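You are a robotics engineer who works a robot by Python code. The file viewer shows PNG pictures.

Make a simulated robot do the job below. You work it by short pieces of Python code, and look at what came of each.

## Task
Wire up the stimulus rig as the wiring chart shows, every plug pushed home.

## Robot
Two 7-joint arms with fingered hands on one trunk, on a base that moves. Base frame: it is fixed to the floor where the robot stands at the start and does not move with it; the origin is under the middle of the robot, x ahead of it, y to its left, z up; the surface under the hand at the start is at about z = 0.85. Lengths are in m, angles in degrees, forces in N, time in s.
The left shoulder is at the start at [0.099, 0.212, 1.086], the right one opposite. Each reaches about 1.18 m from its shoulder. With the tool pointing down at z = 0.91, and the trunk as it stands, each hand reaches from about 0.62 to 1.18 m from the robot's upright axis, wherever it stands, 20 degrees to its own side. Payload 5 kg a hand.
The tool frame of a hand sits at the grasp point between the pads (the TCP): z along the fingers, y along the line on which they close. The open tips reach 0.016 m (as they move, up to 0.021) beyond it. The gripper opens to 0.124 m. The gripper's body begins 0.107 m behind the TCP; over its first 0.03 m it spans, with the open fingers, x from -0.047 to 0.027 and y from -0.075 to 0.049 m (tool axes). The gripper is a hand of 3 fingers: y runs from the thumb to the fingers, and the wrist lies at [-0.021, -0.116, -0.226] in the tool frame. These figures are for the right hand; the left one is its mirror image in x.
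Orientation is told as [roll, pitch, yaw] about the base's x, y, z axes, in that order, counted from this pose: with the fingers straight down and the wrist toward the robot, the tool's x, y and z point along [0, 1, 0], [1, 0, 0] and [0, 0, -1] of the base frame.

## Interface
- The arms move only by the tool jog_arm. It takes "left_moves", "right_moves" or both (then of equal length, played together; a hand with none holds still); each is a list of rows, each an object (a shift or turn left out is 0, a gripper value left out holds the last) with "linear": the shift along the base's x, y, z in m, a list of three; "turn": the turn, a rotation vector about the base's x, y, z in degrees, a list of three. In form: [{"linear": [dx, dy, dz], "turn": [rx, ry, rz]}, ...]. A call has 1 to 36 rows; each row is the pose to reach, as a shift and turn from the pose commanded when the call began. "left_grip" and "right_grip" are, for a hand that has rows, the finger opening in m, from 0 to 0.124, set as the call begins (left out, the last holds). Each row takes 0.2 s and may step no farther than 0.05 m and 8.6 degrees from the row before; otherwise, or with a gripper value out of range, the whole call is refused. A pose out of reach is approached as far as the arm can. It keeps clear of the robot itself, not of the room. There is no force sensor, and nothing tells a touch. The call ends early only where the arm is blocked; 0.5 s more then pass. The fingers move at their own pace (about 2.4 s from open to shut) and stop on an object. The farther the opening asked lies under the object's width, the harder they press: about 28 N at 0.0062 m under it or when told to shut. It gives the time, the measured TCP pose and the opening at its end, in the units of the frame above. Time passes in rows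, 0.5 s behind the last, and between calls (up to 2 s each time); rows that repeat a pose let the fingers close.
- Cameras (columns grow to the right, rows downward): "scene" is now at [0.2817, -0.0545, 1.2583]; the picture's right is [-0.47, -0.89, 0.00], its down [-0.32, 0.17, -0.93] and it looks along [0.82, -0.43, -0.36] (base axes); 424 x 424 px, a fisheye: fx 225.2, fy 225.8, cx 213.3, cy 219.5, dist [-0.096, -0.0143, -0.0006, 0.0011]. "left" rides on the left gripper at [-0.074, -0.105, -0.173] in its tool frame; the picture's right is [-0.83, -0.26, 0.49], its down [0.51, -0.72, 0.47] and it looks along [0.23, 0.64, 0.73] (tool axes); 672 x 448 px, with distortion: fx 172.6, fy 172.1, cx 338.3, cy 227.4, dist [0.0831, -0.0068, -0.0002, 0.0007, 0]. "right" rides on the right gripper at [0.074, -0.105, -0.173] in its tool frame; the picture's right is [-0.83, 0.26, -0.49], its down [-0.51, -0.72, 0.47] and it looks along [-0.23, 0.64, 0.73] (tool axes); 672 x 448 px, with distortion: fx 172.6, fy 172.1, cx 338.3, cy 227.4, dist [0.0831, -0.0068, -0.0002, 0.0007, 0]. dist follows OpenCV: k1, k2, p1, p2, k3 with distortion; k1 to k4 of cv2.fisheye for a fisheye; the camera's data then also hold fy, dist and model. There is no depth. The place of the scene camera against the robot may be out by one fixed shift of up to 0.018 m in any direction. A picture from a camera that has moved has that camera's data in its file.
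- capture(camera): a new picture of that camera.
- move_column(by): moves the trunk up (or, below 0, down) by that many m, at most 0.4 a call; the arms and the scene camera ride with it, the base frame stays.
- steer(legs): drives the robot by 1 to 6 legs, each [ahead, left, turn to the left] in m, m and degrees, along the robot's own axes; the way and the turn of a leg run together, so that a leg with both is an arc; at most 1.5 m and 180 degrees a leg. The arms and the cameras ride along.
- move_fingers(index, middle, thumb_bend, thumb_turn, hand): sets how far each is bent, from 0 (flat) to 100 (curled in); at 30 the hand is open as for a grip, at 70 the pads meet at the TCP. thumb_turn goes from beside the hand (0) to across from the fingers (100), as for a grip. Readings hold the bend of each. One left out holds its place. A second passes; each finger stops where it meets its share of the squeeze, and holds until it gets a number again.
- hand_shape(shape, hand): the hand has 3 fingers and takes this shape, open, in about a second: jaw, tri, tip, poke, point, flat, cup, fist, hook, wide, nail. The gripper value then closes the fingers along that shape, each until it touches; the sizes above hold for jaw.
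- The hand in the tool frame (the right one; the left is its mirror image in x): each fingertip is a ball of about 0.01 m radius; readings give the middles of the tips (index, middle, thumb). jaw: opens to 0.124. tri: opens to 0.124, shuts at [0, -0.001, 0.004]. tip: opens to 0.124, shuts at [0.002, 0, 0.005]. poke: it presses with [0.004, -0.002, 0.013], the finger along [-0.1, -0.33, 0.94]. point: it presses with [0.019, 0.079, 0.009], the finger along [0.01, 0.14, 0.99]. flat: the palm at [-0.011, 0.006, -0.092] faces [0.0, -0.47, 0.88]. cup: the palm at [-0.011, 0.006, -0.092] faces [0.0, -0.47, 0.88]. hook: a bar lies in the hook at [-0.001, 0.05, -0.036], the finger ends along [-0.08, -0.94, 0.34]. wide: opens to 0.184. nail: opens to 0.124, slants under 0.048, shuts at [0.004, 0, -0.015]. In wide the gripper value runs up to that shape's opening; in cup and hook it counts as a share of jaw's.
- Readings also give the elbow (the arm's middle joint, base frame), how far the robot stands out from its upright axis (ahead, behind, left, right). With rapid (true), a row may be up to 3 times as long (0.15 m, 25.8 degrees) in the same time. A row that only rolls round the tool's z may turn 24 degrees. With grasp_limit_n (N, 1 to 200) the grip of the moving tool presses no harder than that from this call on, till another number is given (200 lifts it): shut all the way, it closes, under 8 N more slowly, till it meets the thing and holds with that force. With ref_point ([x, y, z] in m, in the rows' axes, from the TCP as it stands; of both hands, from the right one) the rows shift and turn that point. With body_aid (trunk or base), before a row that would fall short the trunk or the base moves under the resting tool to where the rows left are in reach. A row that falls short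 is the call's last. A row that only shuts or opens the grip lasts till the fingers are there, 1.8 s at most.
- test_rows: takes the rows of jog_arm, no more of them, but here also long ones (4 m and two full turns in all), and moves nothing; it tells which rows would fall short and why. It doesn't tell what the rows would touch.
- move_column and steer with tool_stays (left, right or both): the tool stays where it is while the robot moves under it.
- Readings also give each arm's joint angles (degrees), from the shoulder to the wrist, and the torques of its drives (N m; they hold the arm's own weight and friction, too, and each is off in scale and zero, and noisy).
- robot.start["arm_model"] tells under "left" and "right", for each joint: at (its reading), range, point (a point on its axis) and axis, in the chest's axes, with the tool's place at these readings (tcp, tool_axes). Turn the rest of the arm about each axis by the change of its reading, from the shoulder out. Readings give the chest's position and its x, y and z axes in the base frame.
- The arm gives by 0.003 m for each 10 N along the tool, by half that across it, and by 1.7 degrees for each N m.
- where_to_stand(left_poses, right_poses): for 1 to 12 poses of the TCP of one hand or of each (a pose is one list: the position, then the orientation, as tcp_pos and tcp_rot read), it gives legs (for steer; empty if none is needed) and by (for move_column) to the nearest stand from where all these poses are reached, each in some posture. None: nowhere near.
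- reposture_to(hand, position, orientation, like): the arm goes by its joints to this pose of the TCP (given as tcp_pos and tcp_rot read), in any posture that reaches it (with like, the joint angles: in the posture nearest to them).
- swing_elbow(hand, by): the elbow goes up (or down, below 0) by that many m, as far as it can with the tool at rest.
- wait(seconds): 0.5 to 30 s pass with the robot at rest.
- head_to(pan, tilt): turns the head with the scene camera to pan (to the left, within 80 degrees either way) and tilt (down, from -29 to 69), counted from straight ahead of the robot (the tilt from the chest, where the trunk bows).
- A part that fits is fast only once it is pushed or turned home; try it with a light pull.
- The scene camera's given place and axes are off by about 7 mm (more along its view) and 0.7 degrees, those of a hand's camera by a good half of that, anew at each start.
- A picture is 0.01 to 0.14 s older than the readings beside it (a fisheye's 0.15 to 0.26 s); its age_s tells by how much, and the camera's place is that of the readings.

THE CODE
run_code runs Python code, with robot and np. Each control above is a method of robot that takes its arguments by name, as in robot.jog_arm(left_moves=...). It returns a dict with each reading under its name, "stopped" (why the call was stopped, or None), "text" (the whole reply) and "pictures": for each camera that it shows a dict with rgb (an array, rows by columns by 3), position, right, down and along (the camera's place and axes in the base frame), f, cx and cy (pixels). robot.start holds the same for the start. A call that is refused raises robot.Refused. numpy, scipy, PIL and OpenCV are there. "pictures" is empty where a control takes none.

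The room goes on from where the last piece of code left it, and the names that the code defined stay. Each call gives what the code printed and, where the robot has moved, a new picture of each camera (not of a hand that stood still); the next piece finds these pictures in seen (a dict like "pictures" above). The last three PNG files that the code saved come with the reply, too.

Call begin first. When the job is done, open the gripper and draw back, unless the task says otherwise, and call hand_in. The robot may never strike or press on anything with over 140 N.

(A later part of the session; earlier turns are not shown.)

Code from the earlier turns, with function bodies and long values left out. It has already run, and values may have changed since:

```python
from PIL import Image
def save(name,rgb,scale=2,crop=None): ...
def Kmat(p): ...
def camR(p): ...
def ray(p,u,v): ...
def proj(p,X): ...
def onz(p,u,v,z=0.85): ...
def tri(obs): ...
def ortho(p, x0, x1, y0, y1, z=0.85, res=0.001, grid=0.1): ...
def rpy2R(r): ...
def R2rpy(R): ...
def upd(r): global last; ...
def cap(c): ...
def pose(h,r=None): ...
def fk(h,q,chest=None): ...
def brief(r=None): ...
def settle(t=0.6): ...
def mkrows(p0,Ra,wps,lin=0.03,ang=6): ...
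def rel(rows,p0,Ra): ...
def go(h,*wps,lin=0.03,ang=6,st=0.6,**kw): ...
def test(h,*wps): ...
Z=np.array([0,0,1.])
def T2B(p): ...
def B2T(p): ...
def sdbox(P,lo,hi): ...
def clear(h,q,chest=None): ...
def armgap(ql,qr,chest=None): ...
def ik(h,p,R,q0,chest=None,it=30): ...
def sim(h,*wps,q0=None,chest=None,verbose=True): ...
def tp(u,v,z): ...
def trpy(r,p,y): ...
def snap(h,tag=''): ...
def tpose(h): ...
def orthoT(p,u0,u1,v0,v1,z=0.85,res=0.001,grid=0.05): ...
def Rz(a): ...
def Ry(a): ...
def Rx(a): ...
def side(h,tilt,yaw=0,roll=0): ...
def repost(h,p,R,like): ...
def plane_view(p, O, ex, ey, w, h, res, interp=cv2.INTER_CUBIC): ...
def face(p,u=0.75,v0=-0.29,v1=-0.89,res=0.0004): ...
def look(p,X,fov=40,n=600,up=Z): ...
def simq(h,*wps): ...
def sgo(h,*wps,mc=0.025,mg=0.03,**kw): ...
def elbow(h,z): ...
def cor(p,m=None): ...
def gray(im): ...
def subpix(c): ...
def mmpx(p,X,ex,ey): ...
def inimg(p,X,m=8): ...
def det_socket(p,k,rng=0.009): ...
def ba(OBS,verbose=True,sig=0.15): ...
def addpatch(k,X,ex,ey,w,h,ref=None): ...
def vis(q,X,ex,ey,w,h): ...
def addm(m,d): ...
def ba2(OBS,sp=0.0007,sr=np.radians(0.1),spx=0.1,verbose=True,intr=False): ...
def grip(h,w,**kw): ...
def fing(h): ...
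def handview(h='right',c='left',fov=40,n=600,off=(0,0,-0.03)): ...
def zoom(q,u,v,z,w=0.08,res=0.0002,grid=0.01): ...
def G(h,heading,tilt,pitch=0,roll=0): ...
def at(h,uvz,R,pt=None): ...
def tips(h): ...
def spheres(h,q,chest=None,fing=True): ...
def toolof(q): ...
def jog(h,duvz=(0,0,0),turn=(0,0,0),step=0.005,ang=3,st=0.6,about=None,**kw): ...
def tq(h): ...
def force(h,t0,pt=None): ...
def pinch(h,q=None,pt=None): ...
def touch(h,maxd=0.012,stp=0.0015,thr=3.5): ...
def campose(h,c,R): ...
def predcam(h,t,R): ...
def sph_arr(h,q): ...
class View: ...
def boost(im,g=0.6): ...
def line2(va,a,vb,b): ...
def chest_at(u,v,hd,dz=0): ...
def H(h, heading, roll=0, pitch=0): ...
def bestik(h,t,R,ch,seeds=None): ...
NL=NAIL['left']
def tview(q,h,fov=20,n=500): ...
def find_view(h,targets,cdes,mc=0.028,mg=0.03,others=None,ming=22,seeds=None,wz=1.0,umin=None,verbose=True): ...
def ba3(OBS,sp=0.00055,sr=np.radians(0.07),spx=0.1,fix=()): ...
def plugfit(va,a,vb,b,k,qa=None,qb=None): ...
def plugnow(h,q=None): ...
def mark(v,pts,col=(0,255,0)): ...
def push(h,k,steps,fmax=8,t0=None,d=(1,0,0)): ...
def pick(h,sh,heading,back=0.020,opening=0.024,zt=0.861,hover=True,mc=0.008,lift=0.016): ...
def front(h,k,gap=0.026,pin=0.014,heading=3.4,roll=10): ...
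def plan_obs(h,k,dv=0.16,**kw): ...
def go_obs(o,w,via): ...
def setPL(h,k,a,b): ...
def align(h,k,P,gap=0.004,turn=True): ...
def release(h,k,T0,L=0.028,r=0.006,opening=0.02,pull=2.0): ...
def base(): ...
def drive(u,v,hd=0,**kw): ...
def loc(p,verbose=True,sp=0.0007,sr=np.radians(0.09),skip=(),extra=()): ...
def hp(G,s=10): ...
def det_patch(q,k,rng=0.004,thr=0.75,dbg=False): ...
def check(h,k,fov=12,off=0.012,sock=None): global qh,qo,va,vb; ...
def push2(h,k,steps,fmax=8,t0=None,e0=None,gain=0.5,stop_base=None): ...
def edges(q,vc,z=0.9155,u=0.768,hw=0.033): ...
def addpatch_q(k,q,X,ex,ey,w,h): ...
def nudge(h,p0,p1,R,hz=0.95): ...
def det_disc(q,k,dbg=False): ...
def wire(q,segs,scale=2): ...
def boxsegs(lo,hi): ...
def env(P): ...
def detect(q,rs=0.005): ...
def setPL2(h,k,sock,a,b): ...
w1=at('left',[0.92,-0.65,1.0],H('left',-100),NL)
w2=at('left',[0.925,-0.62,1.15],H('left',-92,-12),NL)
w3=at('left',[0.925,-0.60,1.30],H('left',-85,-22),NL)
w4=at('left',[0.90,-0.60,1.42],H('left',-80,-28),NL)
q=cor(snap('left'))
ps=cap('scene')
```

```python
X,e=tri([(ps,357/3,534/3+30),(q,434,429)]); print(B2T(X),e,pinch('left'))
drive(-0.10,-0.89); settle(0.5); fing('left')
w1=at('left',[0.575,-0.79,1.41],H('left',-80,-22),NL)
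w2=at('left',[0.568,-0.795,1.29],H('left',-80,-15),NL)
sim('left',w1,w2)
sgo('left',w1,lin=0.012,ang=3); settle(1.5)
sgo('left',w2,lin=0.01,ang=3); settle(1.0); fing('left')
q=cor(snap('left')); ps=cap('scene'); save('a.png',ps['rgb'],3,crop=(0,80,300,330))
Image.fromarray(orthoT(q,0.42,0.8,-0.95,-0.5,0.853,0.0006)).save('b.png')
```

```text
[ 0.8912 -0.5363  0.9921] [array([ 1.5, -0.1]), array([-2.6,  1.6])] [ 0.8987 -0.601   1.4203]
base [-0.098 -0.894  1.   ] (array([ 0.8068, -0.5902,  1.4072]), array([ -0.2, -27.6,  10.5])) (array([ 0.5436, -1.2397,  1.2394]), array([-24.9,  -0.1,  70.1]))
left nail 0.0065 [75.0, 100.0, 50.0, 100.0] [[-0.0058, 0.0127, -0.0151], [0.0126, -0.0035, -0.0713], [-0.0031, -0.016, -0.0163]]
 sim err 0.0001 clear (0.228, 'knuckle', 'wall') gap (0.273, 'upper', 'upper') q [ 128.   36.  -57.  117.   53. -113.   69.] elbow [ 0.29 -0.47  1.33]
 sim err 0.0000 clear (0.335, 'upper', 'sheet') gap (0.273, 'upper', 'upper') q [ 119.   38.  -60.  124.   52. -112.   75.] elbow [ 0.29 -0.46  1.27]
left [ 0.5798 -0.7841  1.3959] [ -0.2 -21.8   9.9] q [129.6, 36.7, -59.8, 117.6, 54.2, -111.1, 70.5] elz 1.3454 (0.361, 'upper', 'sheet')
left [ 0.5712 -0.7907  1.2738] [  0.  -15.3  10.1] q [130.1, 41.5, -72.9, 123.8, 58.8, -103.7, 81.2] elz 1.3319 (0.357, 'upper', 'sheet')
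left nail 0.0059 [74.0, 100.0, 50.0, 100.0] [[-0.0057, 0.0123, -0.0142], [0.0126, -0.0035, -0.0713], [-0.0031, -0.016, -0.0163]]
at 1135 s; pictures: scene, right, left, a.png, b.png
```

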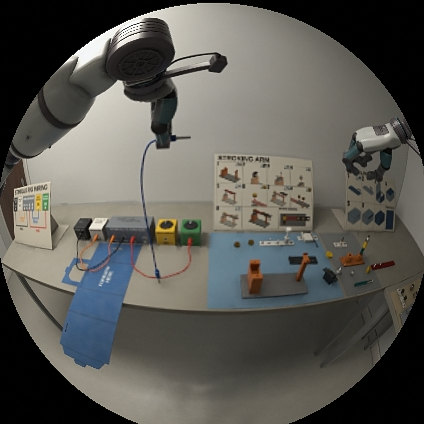

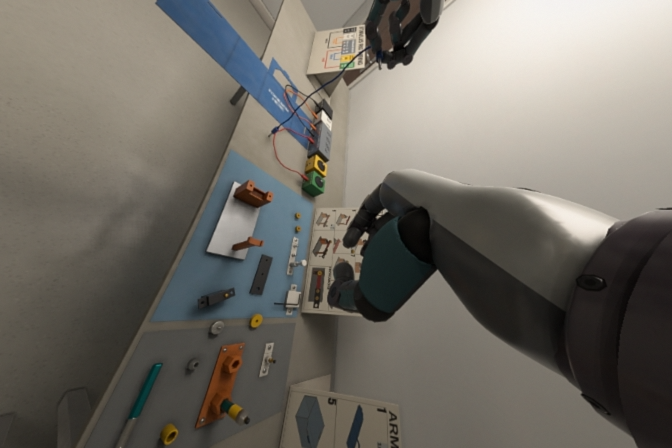

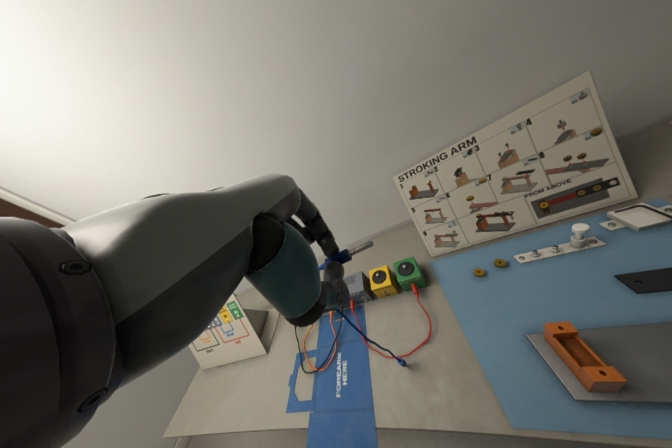

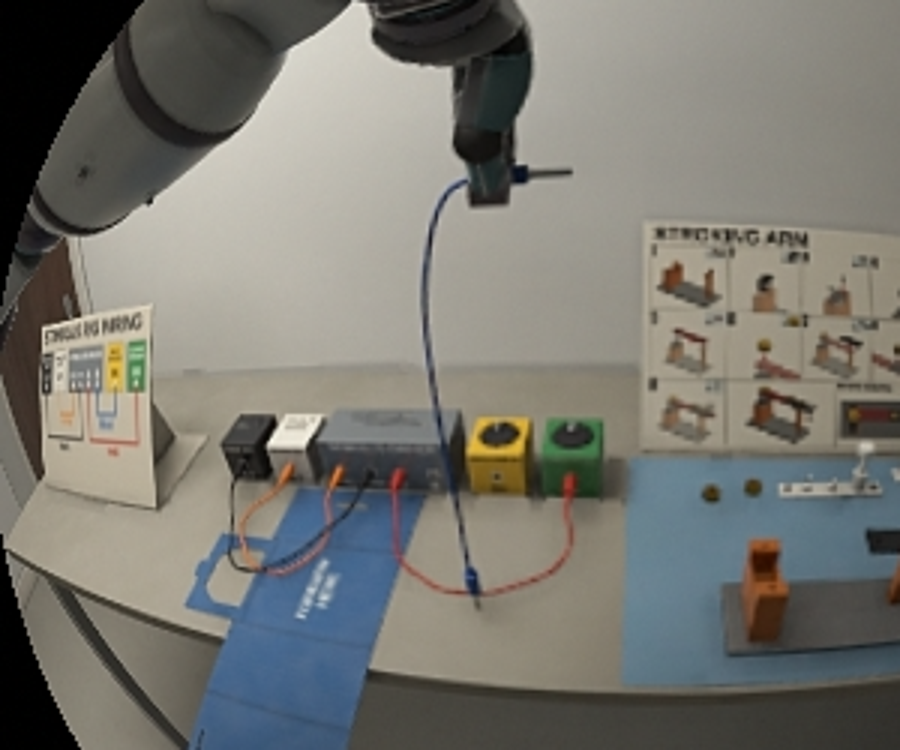

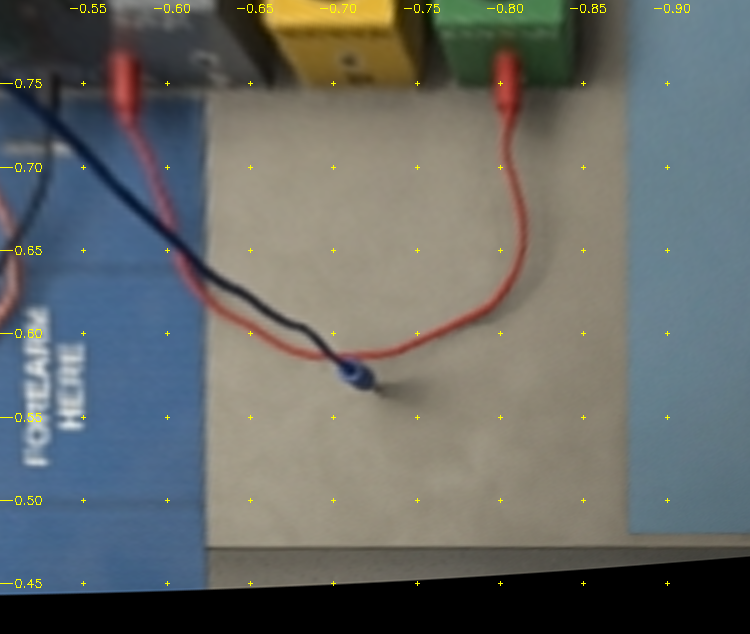

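```python
w2b=at('left',[0.563,-0.82,1.268],H('left',-80,-12),NL)
w3=at('left',[0.565,-0.87,1.21],H('left',-80,-8),NL)
w4=at('left',[0.585,-0.915,1.11],H('left',-80,-3),NL)
sim('left',w2b,w3,w4)
sgo('left',w2b,w3,w4,lin=0.01,ang=3); settle(0.8); fing('left')
ps=cap('scene'); save('a.png',ps['rgb'],3,crop=(0,130,300,330))
```

```text
sim err 0.0000 clear (0.354, 'upper', 'sheet') gap (0.255, 'cam', 'knuckle') q [ 129.   39.  -74.  123.   60. -105.   84.] elbow [ 0.28 -0.45  1.33]
 sim err 0.0000 clear (0.292, 'knuckle', 'stuff') gap (0.196, 'cam', 'knuckle') q [ 125.   33.  -77.  121.   59. -105.   88.] elbow [ 0.3 -0.5  1.3]
 sim err 0.0000 clear (0.185, 'knuckle', 'stuff') gap (0.153, 'cam', 'knuckle') q [ 119.   28.  -82.  117.   55. -101.   91.] elbow [ 0.32 -0.54  1.25]
left [ 0.5843 -0.9115  1.0945] [ 0.  -3.3  9.7] q [121.3, 28.5, -85.0, 117.0, 56.1, -98.3, 92.8] elz 1.2752 (0.185, 'knuckle', 'stuff')
left nail 0.0055 [74.0, 100.0, 50.0, 100.0] [[-0.0074, 0.0116, -0.014], [0.0126, -0.0035, -0.0713], [-0.0031, -0.016, -0.0163]]
at 1142 s; pictures: scene, left, a.png
```

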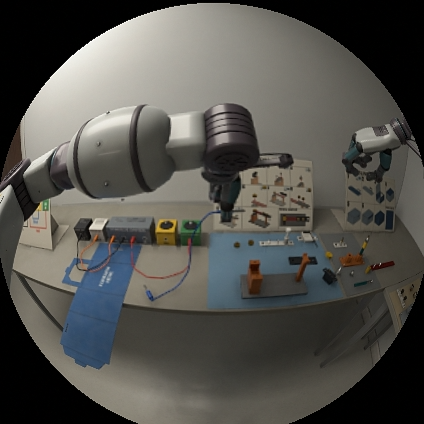

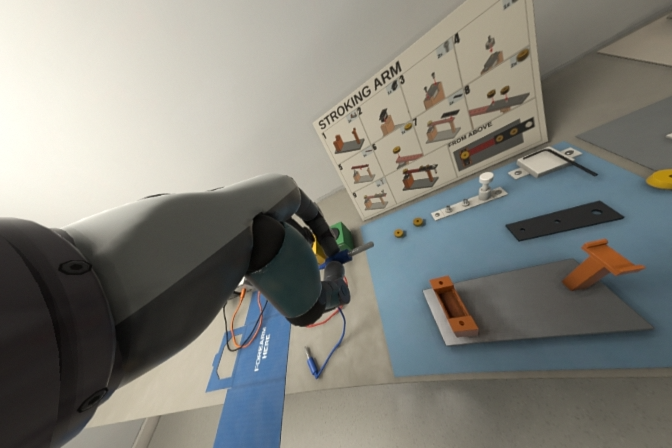

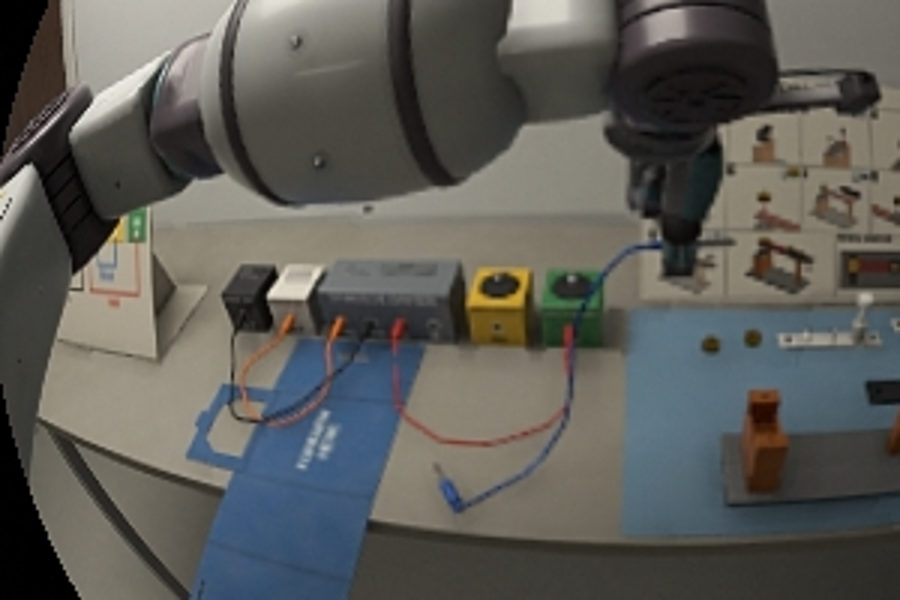

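```python
w5=at('left',[0.68,-0.88,1.07],H('left',-60,3),NL)
w6=at('left',[0.69,-0.82,1.0],H('left',-25,8),NL)
sim('left',w5,w6)
sgo('left',w5,w6,lin=0.012,ang=4); settle(0.5); fing('left')
ps=cap('scene'); save('a.png',ps['rgb'],3,crop=(0,130,300,330))
```

```text
sim err 0.0000 clear (0.161, 'knuckle', 'stuff') gap (0.153, 'cam', 'knuckle') q [ 118.   25.  -86.   99.   58. -101.   99.] elbow [ 0.33 -0.56  1.25]
 sim err 0.0000 clear (0.096, 'knuckle', 'knobs') gap (0.206, 'cam', 'knuckle') q [ 112.   25.  -84.   92.   62. -112.  125.] elbow [ 0.32 -0.56  1.2 ]
left [ 0.6852 -0.82    0.9849] [ 0.2  8.3 65. ] q [121.0, 24.8, -97.7, 91.5, 71.5, -102.6, 128.6] elz 1.2677 (0.095, 'knuckle', 'boxes')
left nail 0.0056 [75.0, 100.0, 50.0, 100.0] [[-0.0062, 0.0114, -0.0145], [0.0126, -0.0035, -0.0713], [-0.0043, -0.0162, -0.016]]
at 1150 s; pictures: scene, left, a.png
```

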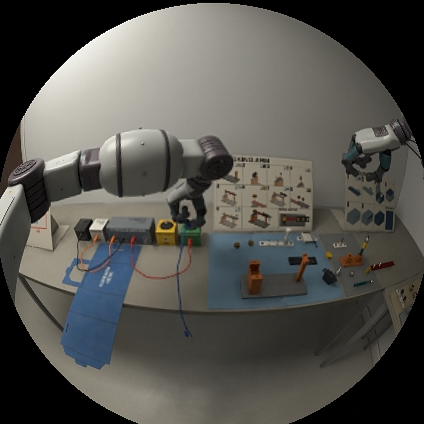

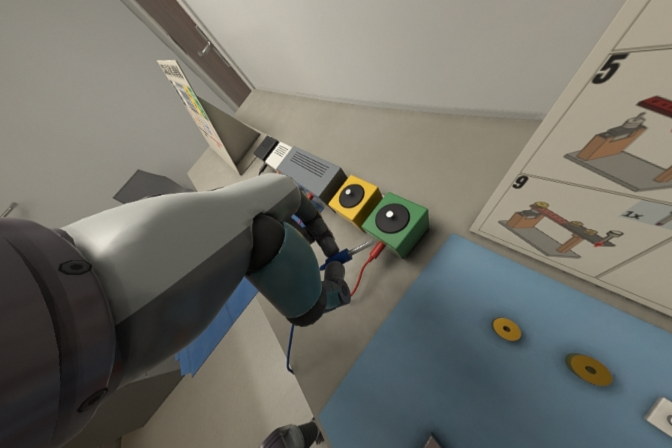

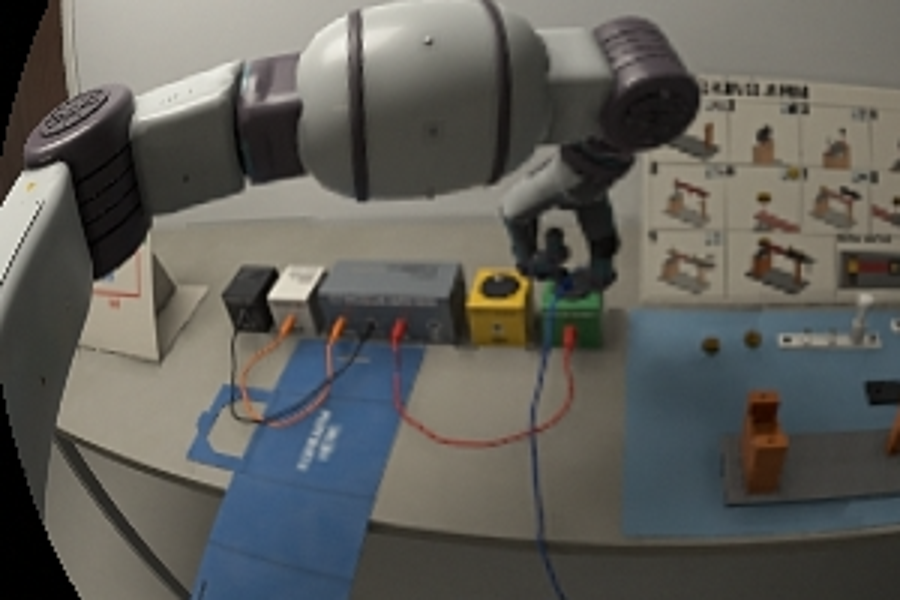

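```python
w1=at('left',[0.58,-0.82,1.12],H('left',-45,-5),NL)
w2=at('left',[0.54,-0.81,1.25],H('left',-60,-18),NL)
w3=at('left',[0.55,-0.81,1.37],H('left',-70,-24),NL)
sim('left',w1,w2,w3)
sgo('left',w1,lin=0.012,ang=3); settle(1.0); fing('left')
ps=cap('scene'); save('a.png',ps['rgb'],3,crop=(30,110,330,380))
```

```text
sim err 0.0000 clear (0.127, 'knuckle', 'boxes') gap (0.2, 'cam', 'knuckle') q [ 133.   30.  -98.  116.   69. -110.  124.] elbow [ 0.3  -0.52  1.35]
 sim err 0.0000 clear (0.245, 'knuckle', 'stuff') gap (0.195, 'cam', 'knuckle') q [ 144.   34.  -94.  126.   65. -111.  111.] elbow [ 0.26 -0.49  1.43]
 sim err 0.0000 clear (0.359, 'knuckle', 'stuff') gap (0.228, 'cam', 'knuckle') q [ 152.   37.  -90.  122.   64. -105.   95.] elbow [ 0.22 -0.46  1.47]
left [ 0.579  -0.816   1.1049] [ 0.1 -5.1 45.5] q [141.9, 27.9, -107.8, 115.8, 74.3, -102.0, 127.1] elz 1.4152 (0.217, 'knuckle', 'stuff')
left nail 0.0062 [74.0, 100.0, 50.0, 100.0] [[-0.0062, 0.0114, -0.0145], [0.0126, -0.0035, -0.0713], [-0.0028, -0.0159, -0.0158]]
at 1157 s; pictures: scene, left, a.png
```

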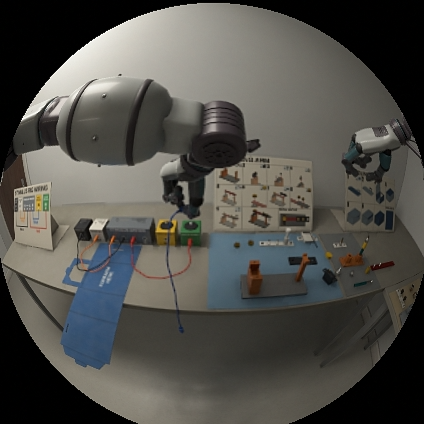

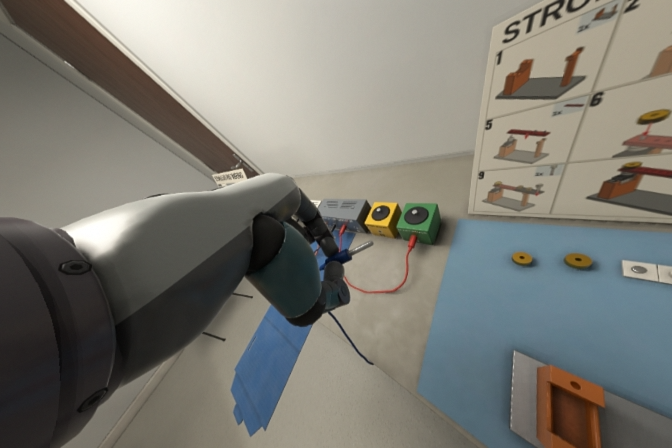

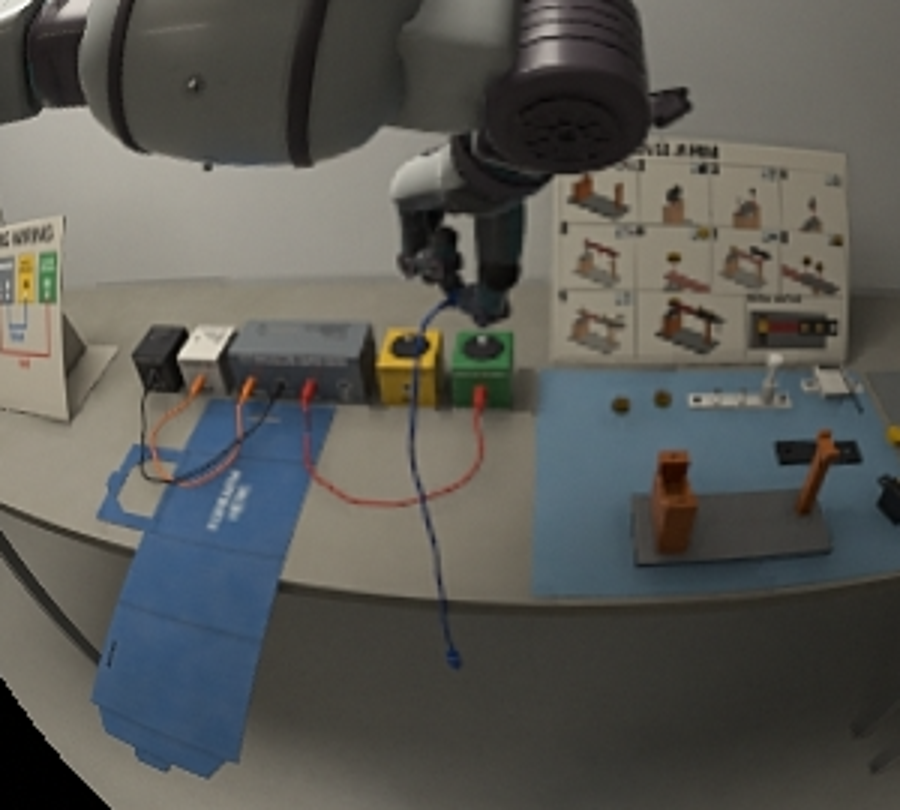

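```python
drive(-0.21,-0.89); settle(0.8); fing('left')
w2=at('left',[0.45,-0.81,1.25],H('left',-55,-18),NL)
w3=at('left',[0.46,-0.80,1.35],H('left',-70,-24),NL)
sim('left',w2,w3)
sgo('left',w2,w3,lin=0.012,ang=3); settle(1.0); fing('left')
ps=cap('scene'); save('a.png',ps['rgb'],3,crop=(30,80,330,380))
```

```text
base [-0.208 -0.888  1.1  ] (array([ 0.4673, -0.8142,  1.1035]), array([ 0.1, -5.1, 45.5])) (array([ 0.4322, -1.2385,  1.239 ]), array([-24.9,  -0.1,  70.1]))
left nail 0.0062 [74.0, 100.0, 50.0, 100.0] [[-0.0062, 0.0114, -0.0145], [0.0126, -0.0035, -0.0713], [-0.0028, -0.0159, -0.0158]]
 sim err 0.0000 clear (0.265, 'knuckle', 'stuff') gap (0.19, 'cam', 'knuckle') q [ 153.   30. -105.  122.   71. -105.  117.] elbow [ 0.13 -0.49  1.49]
 sim err 0.0000 clear (0.381, 'knuckle', 'stuff') gap (0.217, 'cam', 'knuckle') q [ 159.   37. -102.  122.   66.  -96.   98.] elbow [ 0.09 -0.43  1.51]
left [ 0.4639 -0.7934  1.3373] [  0.1 -24.2  19.9] q [158.2, 36.8, -100.2, 121.6, 65.1, -96.7, 97.5] elz 1.498 (0.437, 'upper', 'sheet')
left nail 0.0058 [75.0, 100.0, 50.0, 100.0] [[-0.006, 0.0105, -0.0152], [0.0126, -0.0035, -0.0713], [-0.0028, -0.0159, -0.0158]]
at 1167 s; pictures: scene, right, left, a.png
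```

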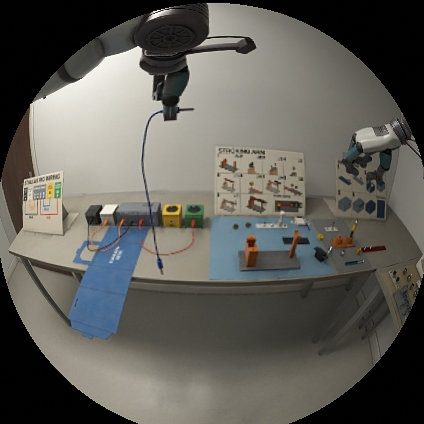

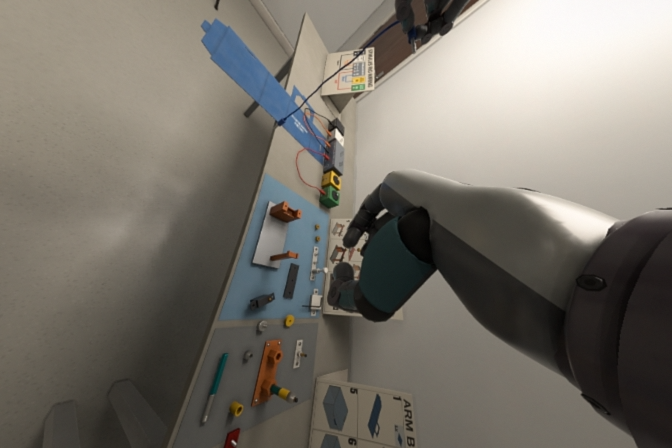

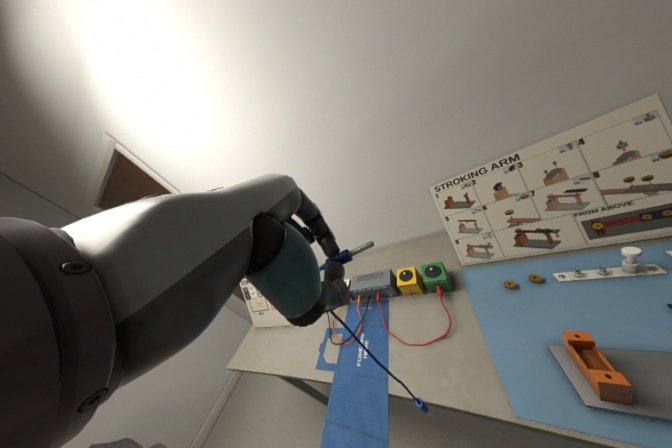

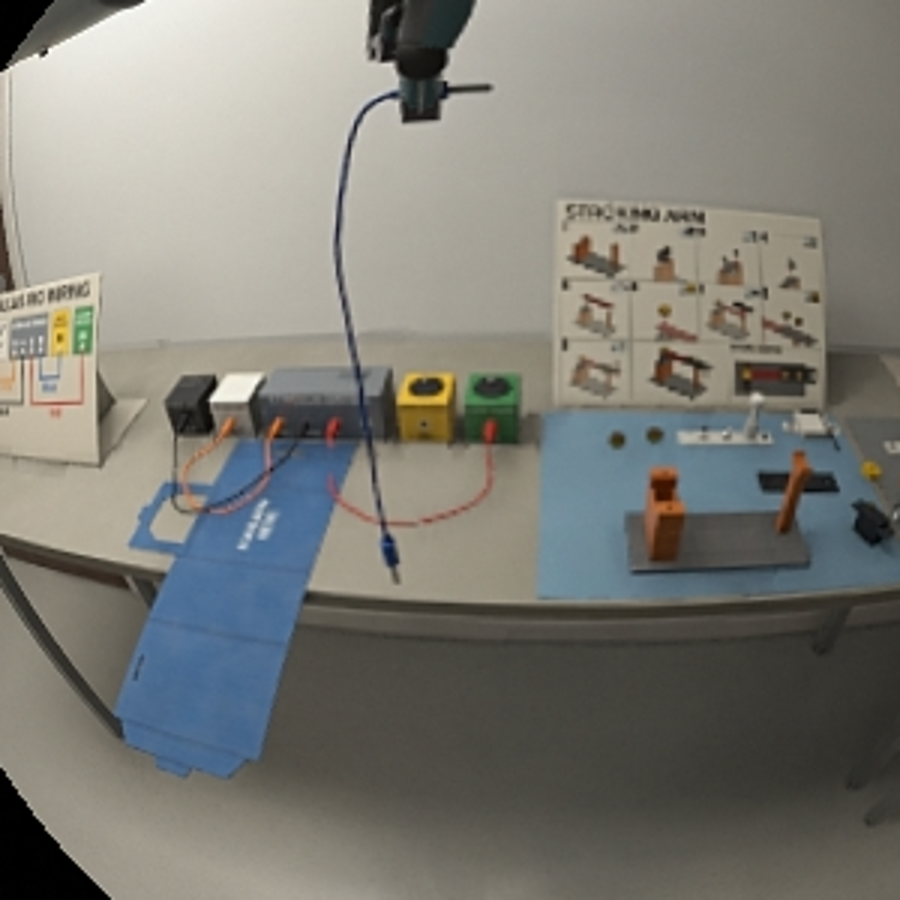

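```python
drive(-0.10,-0.89); elbow('left',1.36)
w1=at('left',[0.685,-0.785,1.34],H('left',-80,-18),NL)
w2=at('left',[0.685,-0.785,1.29],H('left',-80,-15),NL)
w2b=at('left',[0.68,-0.81,1.268],H('left',-80,-12),NL)
w3=at('left',[0.67,-0.86,1.21],H('left',-80,-8),NL)
w4=at('left',[0.675,-0.905,1.11],H('left',-80,-3),NL)
sim('left',w1,w2,w2b,w3,w4)
sgo('left',w1,lin=0.01,ang=3); settle(1.5); sgo('left',w2,lin=0.01); settle(0.5)
sgo('left',w2b,w3,lin=0.01,ang=3); i0=cap('scene')['rgb']
sgo('left',w4,lin=0.01,ang=3); settle(1.5); fing('left'); i1=cap('scene')['rgb']
save('a.png',np.vstack([i0[190:320,60:260],i1[190:320,60:260]]),4)
```

```text
base [-0.099 -0.893  1.1  ] (array([ 0.575 , -0.7938,  1.3368]), array([  0.1, -24.2,  19.9])) (array([ 0.5422, -1.2402,  1.2375]), array([-24.9,  -0.1,  70. ]))
 sim err 0.0000 clear (0.308, 'knuckle', 'wall') gap (0.27, 'cam', 'palm') q [129.  37. -72. 106.  52. -96.  69.] elbow [ 0.28 -0.46  1.34]
 sim err 0.0000 clear (0.306, 'knuckle', 'wall') gap (0.273, 'upper', 'upper') q [126.  38. -73. 108.  52. -95.  70.] elbow [ 0.28 -0.46  1.31]
 sim err 0.0000 clear (0.309, 'knuckle', 'wall') gap (0.256, 'cam', 'palm') q [125.  35. -74. 107.  54. -97.  72.] elbow [ 0.29 -0.48  1.31]
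 sim err 0.0000 clear (0.28, 'knuckle', 'card') gap (0.199, 'cam', 'knuckle') q [122.  31. -76. 107.  53. -98.  77.] elbow [ 0.31 -0.51  1.29]
 sim err 0.0000 clear (0.191, 'knuckle', 'stuff') gap (0.161, 'cam', 'knuckle') q [116.  26. -79. 104.  51. -95.  81.] elbow [ 0.32 -0.55  1.24]
left [ 0.69   -0.781   1.3259] [  0.1 -18.5  10.1] q [133.9, 37.6, -78.2, 106.1, 55.1, -93.0, 71.4] elz 1.3643 (0.309, 'knuckle', 'wall')
left [ 0.6871 -0.7805  1.274 ] [  0.2 -15.1  10.2] q [131.1, 38.6, -79.9, 107.6, 55.4, -92.0, 73.3] elz 1.343 (0.307, 'knuckle', 'wall')
left [ 0.6703 -0.8553  1.1955] [-0.3 -7.9  9.7] q [128.1, 32.0, -82.8, 106.9, 58.0, -93.1, 79.9] elz 1.324 (0.281, 'knuckle', 'card')
left [ 0.6759 -0.9003  1.0935] [ 0.1 -3.1 10. ] q [120.9, 26.8, -85.3, 103.8, 54.6, -91.7, 83.5] elz 1.2712 (0.19, 'knuckle', 'stuff')
left nail 0.006 [75.0, 100.0, 50.0, 100.0] [[-0.0062, 0.0119, -0.0148], [0.0126, -0.0035, -0.0713], [-0.0033, -0.0165, -0.0172]]
at 1189 s; pictures: scene, right, left, a.png
```

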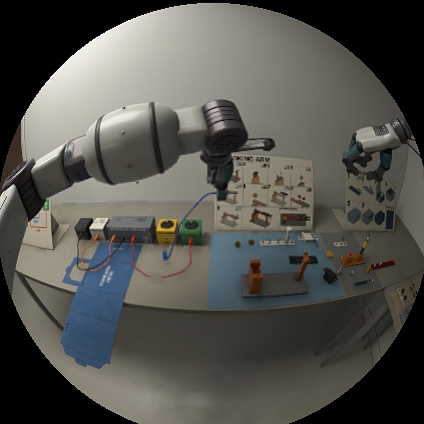

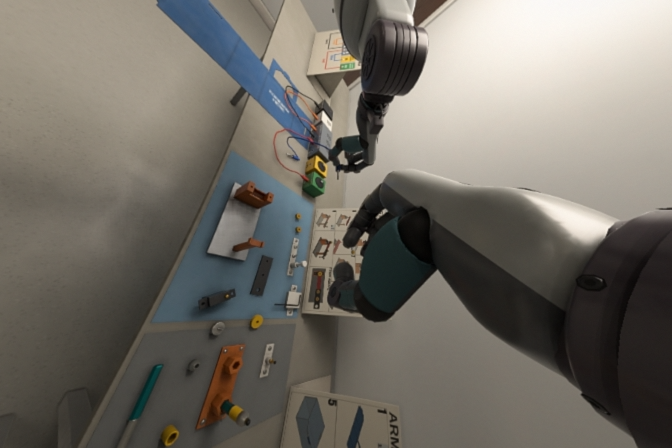

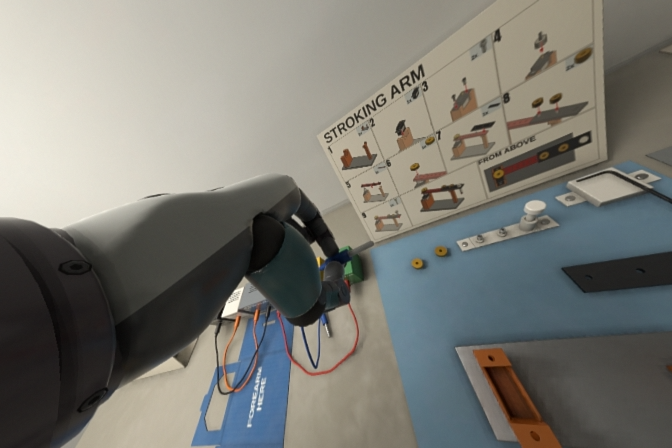

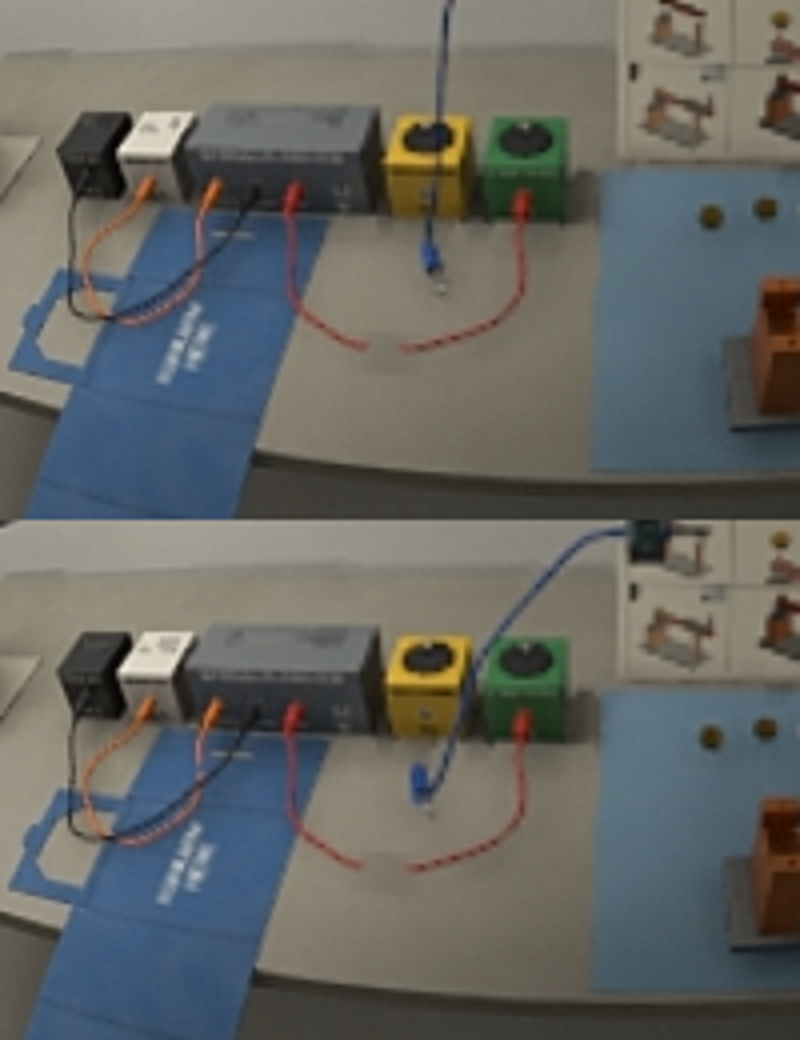

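```python
w0=at('left',[0.685,-0.80,1.25],H('left',-85,-12),NL)
w1=at('left',[0.68,-0.72,1.32],H('left',-100,-15),NL)
w2=at('left',[0.675,-0.715,1.288],H('left',-100,-15),NL)
w2b=at('left',[0.625,-0.80,1.262],H('left',-105,-12),NL)
w3=at('left',[0.58,-0.885,1.19],H('left',-105,-8),NL)
sim('left',w0,w1,w2,w2b,w3)
sgo('left',w0,w1,lin=0.012,ang=3); settle(1.5); sgo('left',w2,lin=0.01); settle(0.5); i0=cap('scene')['rgb']
sgo('left',w2b,lin=0.008,ang=3); i1=cap('scene')['rgb']
sgo('left',w3,lin=0.008,ang=3); settle(1.0); fing('left'); i2=cap('scene')['rgb']
save('a.png',np.vstack([i[200:310,60:260] for i in(i0,i1,i2)]),4)
```

```text
sim err 0.0000 clear (0.221, 'knuckle', 'stuff') gap (0.182, 'cam', 'knuckle') q [129.  39. -80. 108.  57. -88.  70.] elbow [ 0.28 -0.45  1.32]
 sim err 0.0000 clear (0.307, 'knuckle', 'wall') gap (0.273, 'upper', 'upper') q [130.  49. -74. 107.  68. -76.  48.] elbow [ 0.23 -0.37  1.32]
 sim err 0.0000 clear (0.313, 'knuckle', 'wall') gap (0.273, 'upper', 'upper') q [128.  51. -75. 110.  66. -74.  49.] elbow [ 0.22 -0.36  1.31]
 sim err 0.0000 clear (0.329, 'knuckle', 'wall') gap (0.273, 'upper', 'upper') q [128.  46. -76. 115.  67. -77.  55.] elbow [ 0.25 -0.4   1.31]
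 sim err 0.0000 clear (0.268, 'knuckle', 'stuff') gap (0.235, 'cam', 'knuckle') q [125.  39. -80. 121.  62. -82.  67.] elbow [ 0.28 -0.45  1.3 ]
left [ 0.6848 -0.7153  1.3054] [  0.  -14.9  -9.7] q [128.7, 49.4, -74.2, 106.6, 67.0, -75.7, 47.7] elz 1.3235 (0.307, 'knuckle', 'wall')
  resid left [-0.0023  0.0022 -0.0013] [ 0.1479 -0.1595  0.2516]
left [ 0.6823 -0.7135  1.2743] [ -0.2 -14.9 -10.2] q [126.0, 51.1, -74.4, 109.3, 65.0, -74.0, 48.5] elz 1.3068 (0.312, 'knuckle', 'wall')
  resid left [ 0.0033 -0.0006  0.0009] [ 0.0471 -0.1317  0.0207]
left [ 0.6258 -0.7969  1.2459] [ -0.1 -11.9 -15. ] q [127.1, 46.7, -76.7, 115.7, 66.0, -76.4, 55.2] elz 1.3165 (0.357, 'knuckle', 'card')
  resid left [-0.0018  0.0013 -0.0001] [-0.1865  0.3056 -0.1423]
left [ 0.5851 -0.8826  1.1748] [  0.3  -8.2 -14.9] q [123.4, 38.4, -79.1, 120.4, 60.6, -81.9, 66.5] elz 1.2943 (0.27, 'knuckle', 'stuff')
left nail 0.0057 [75.0, 100.0, 50.0, 100.0] [[-0.0067, 0.0111, -0.0147], [0.0126, -0.0035, -0.0713], [-0.0043, -0.0157, -0.0162]]
at 1207 s; pictures: scene, left, a.png
```

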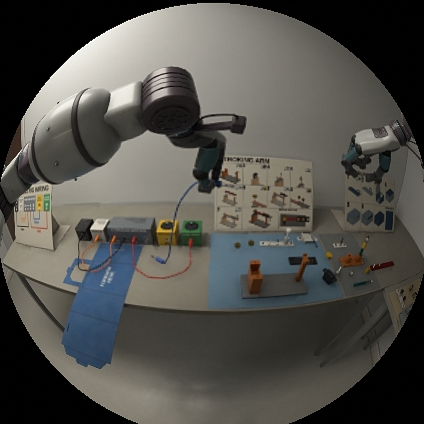

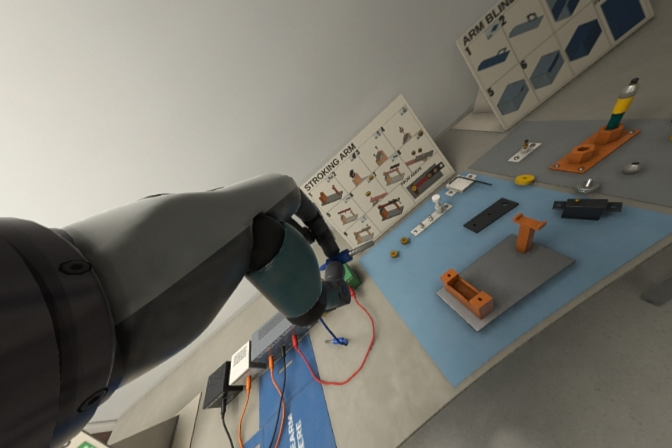

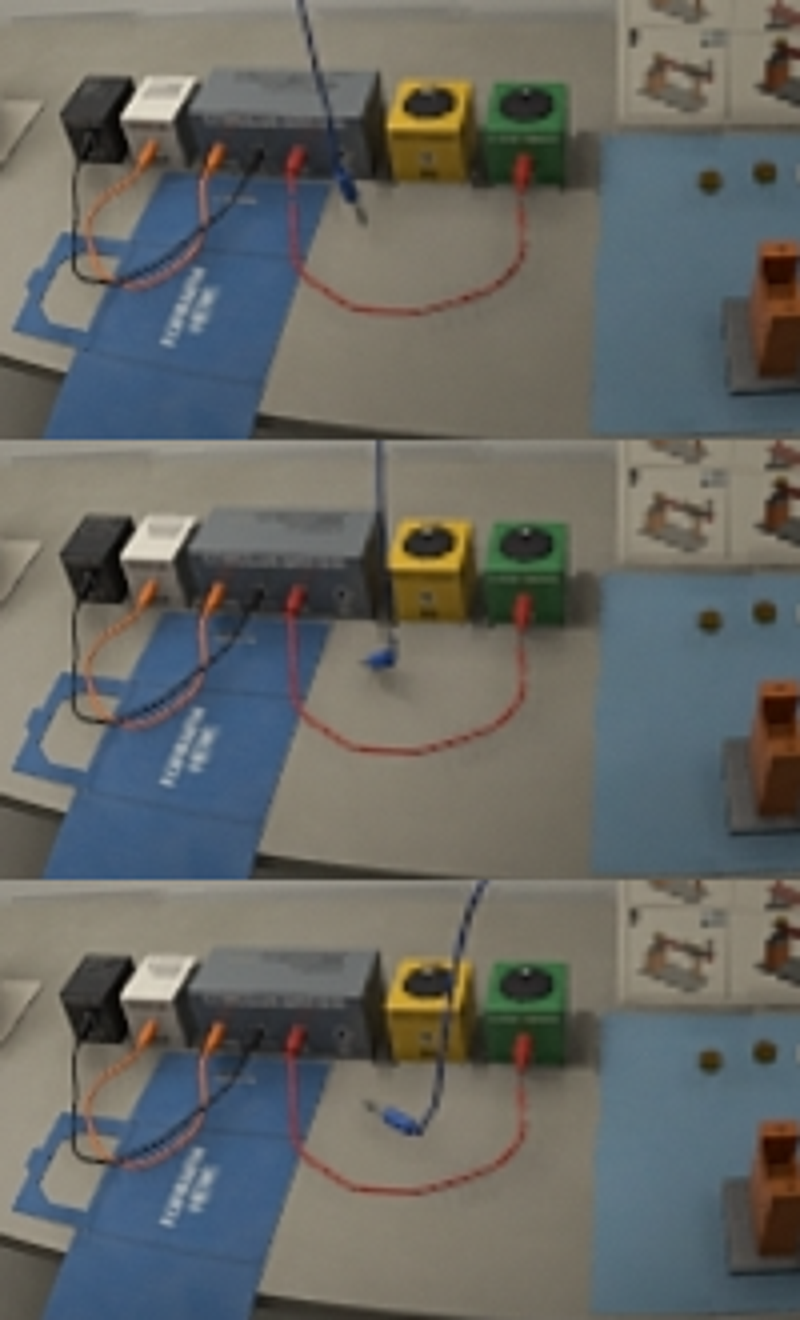

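```python
w4=at('left',[0.53,-0.92,1.14],H('left',-105,-8),NL)
w5=at('left',[0.62,-0.925,1.04],H('left',-80,0),NL)
w6=at('left',[0.685,-0.875,0.99],H('left',-45,6),NL)
sim('left',w4,w5,w6)
sgo('left',w4,lin=0.008,ang=3); i0=cap('scene')['rgb']
sgo('left',w5,lin=0.008,ang=3); settle(1.0); i1=cap('scene')['rgb']
sgo('left',w6,lin=0.008,ang=3); settle(1.0); fing('left'); i2=cap('scene')['rgb']
save('a.png',np.vstack([i[205:315,60:260] for i in(i0,i1,i2)]),4)
```

```text
sim err 0.0000 clear (0.212, 'knuckle', 'stuff') gap (0.224, 'cam', 'knuckle') q [121.  36. -82. 127.  55. -85.  76.] elbow [ 0.29 -0.48  1.28]
 sim err 0.0000 clear (0.121, 'knuckle', 'stuff') gap (0.155, 'cam', 'knuckle') q [115.  26. -87. 110.  52. -93.  90.] elbow [ 0.32 -0.55  1.23]
 sim err 0.0000 clear (0.086, 'knuckle', 'boxes') gap (0.161, 'cam', 'knuckle') q [ 111.   22.  -86.   94.   56. -105.  111.] elbow [ 0.32 -0.58  1.2 ]
  resid left [ 0.0024 -0.0012 -0.    ] [-0.1317 -0.0497 -0.2138]
left [ 0.5305 -0.9159  1.1247] [  0.1  -7.9 -14.8] q [120.6, 35.7, -81.9, 127.3, 55.3, -85.0, 75.7] elz 1.2769 (0.211, 'knuckle', 'stuff')
left [ 0.6208 -0.9206  1.0246] [-0.1 -0.2  9.6] q [115.0, 26.6, -87.4, 110.1, 51.9, -92.8, 90.2] elz 1.2317 (0.12, 'knuckle', 'stuff')
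left [ 0.6817 -0.8733  0.9755] [ 0.   5.9 45.1] q [110.5, 22.3, -86.1, 94.0, 55.5, -104.3, 111.1] elz 1.1977 (0.086, 'knuckle', 'boxes')
left nail 0.006 [75.0, 100.0, 50.0, 100.0] [[-0.0078, 0.0107, -0.0149], [0.0126, -0.0035, -0.0713], [-0.003, -0.0158, -0.0148]]
at 1220 s; pictures: scene, left, a.png
```

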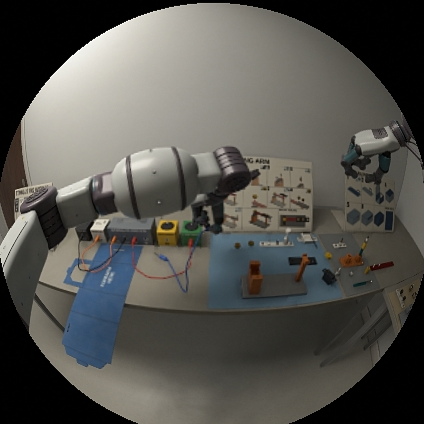

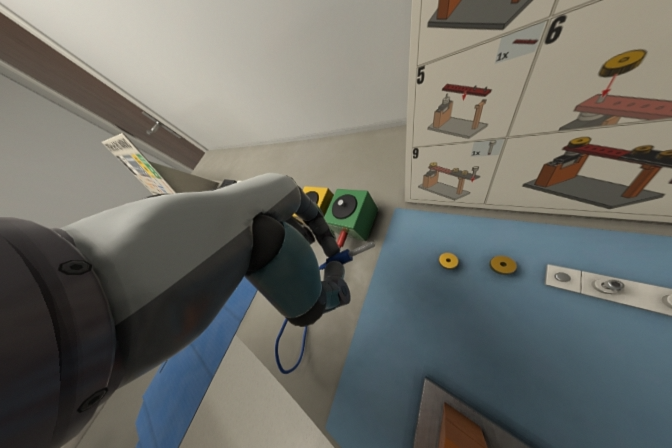

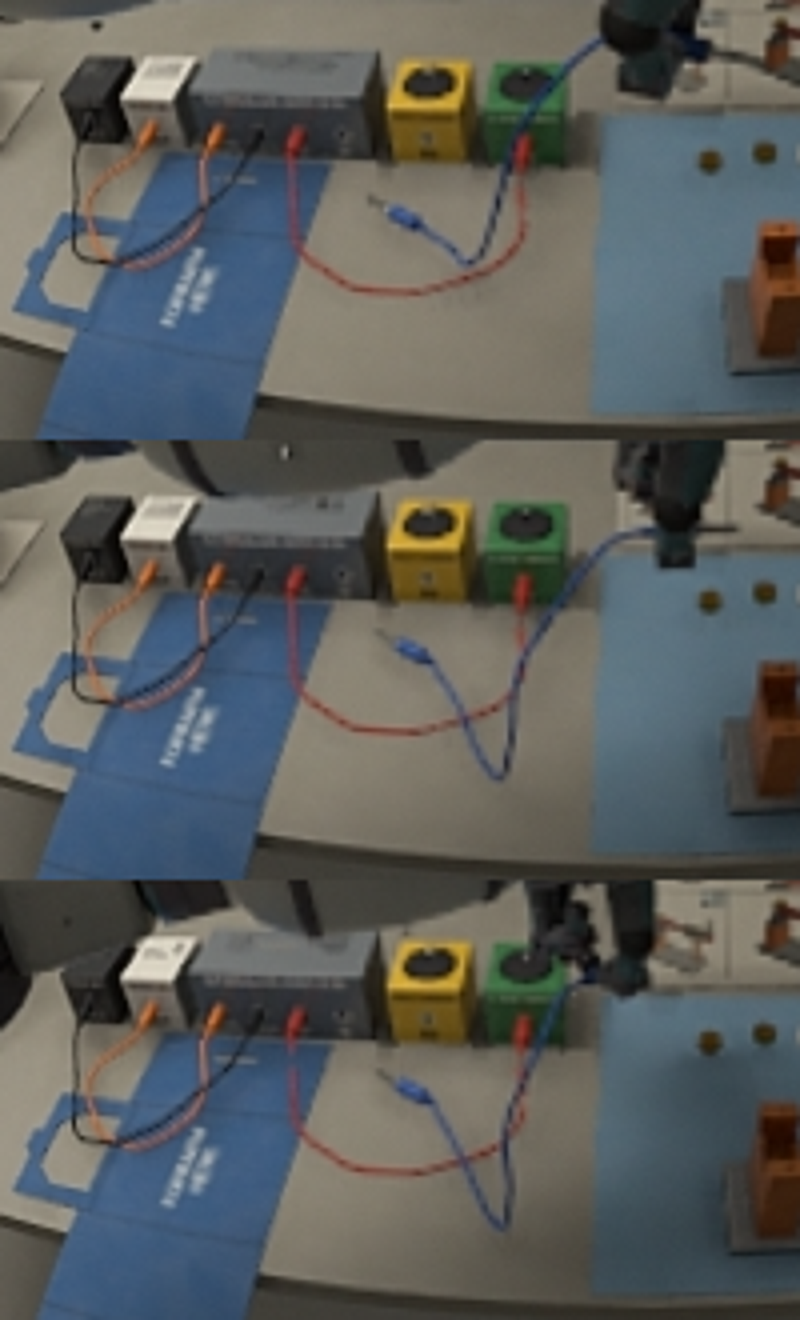

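```python
w7=at('left',[0.665,-0.85,0.925],H('left',-25,8),NL)
w8=at('left',[0.665,-0.78,0.918],H('left',-8,10),NL)
wf=front('left','WR',0.024,heading=4,roll=10); wf0=(wf[0]+Z*0.022,wf[1])
sim('left',w7,w8,wf0,wf)
sgo('left',w7,lin=0.008,ang=3); settle(0.5); i0=cap('scene')['rgb']
sgo('left',w8,lin=0.008,ang=3); settle(0.5); i1=cap('scene')['rgb']
sgo('left',wf0,lin=0.008,ang=3); settle(1.0); fing('left'); i2=cap('scene')['rgb']
save('a.png',np.vstack([i[205:315,60:260] for i in(i0,i1,i2)]),4)
q=loc(snap('left')); Image.fromarray(orthoT(q,0.5,0.8,-0.9,-0.55,0.857,0.0005)).save('b.png')
```

```text
sim err 0.0000 clear (0.053, 'knuckle', 'boxes') gap (0.216, 'fore', 'knuckle') q [ 104.   22.  -85.   92.   57. -110.  129.] elbow [ 0.32 -0.58  1.15]
 sim err 0.0000 clear (0.055, 'knuckle', 'boxes') gap (0.256, 'fore', 'knuckle') q [ 102.   27.  -82.   92.   60. -113.  140.] elbow [ 0.3  -0.54  1.14]
 sim err 0.0000 clear (0.06, 'knuckle', 'boxes') gap (0.273, 'upper', 'upper') q [ 100.   31.  -80.   89.   61. -114.  146.] elbow [ 0.29 -0.51  1.13]
 sim err 0.0000 clear (0.04, 'knuckle', 'table') gap (0.273, 'upper', 'upper') q [  99.   31.  -80.   89.   60. -113.  146.] elbow [ 0.29 -0.51  1.12]
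  resid left [0.0023 0.0002 0.0017] [ 0.4111 -0.2846 -0.    ]
left [ 0.6583 -0.8509  0.908 ] [ 0.   8.5 65. ] q [112.5, 22.5, -96.0, 92.5, 65.2, -102.5, 133.4] elz 1.2108 (0.052, 'knuckle', 'boxes')
left [ 0.6612 -0.7819  0.9039] [-0.3  9.6 81.9] q [111.2, 27.8, -93.8, 92.1, 68.7, -106.1, 144.1] elz 1.1967 (0.062, 'knuckle', 'boxes')
left [ 0.6703 -0.719   0.8918] [ 0.   9.9 94. ] q [109.5, 31.6, -93.1, 89.0, 70.5, -106.6, 149.5] elz 1.1883 (0.059, 'knuckle', 'boxes')
left nail 0.0056 [75.0, 100.0, 50.0, 100.0] [[-0.0068, 0.011, -0.0137], [0.0126, -0.0035, -0.0713], [-0.0037, -0.015, -0.0156]]
loc left ['ventL', 'ventR2', 'dWR', 'dEL'] d [-1.6 -0.8  0.1] [-0.1   0.04  0.1 ] med 0.06 bad []
at 1231 s; pictures: scene, left, a.png, b.png
```

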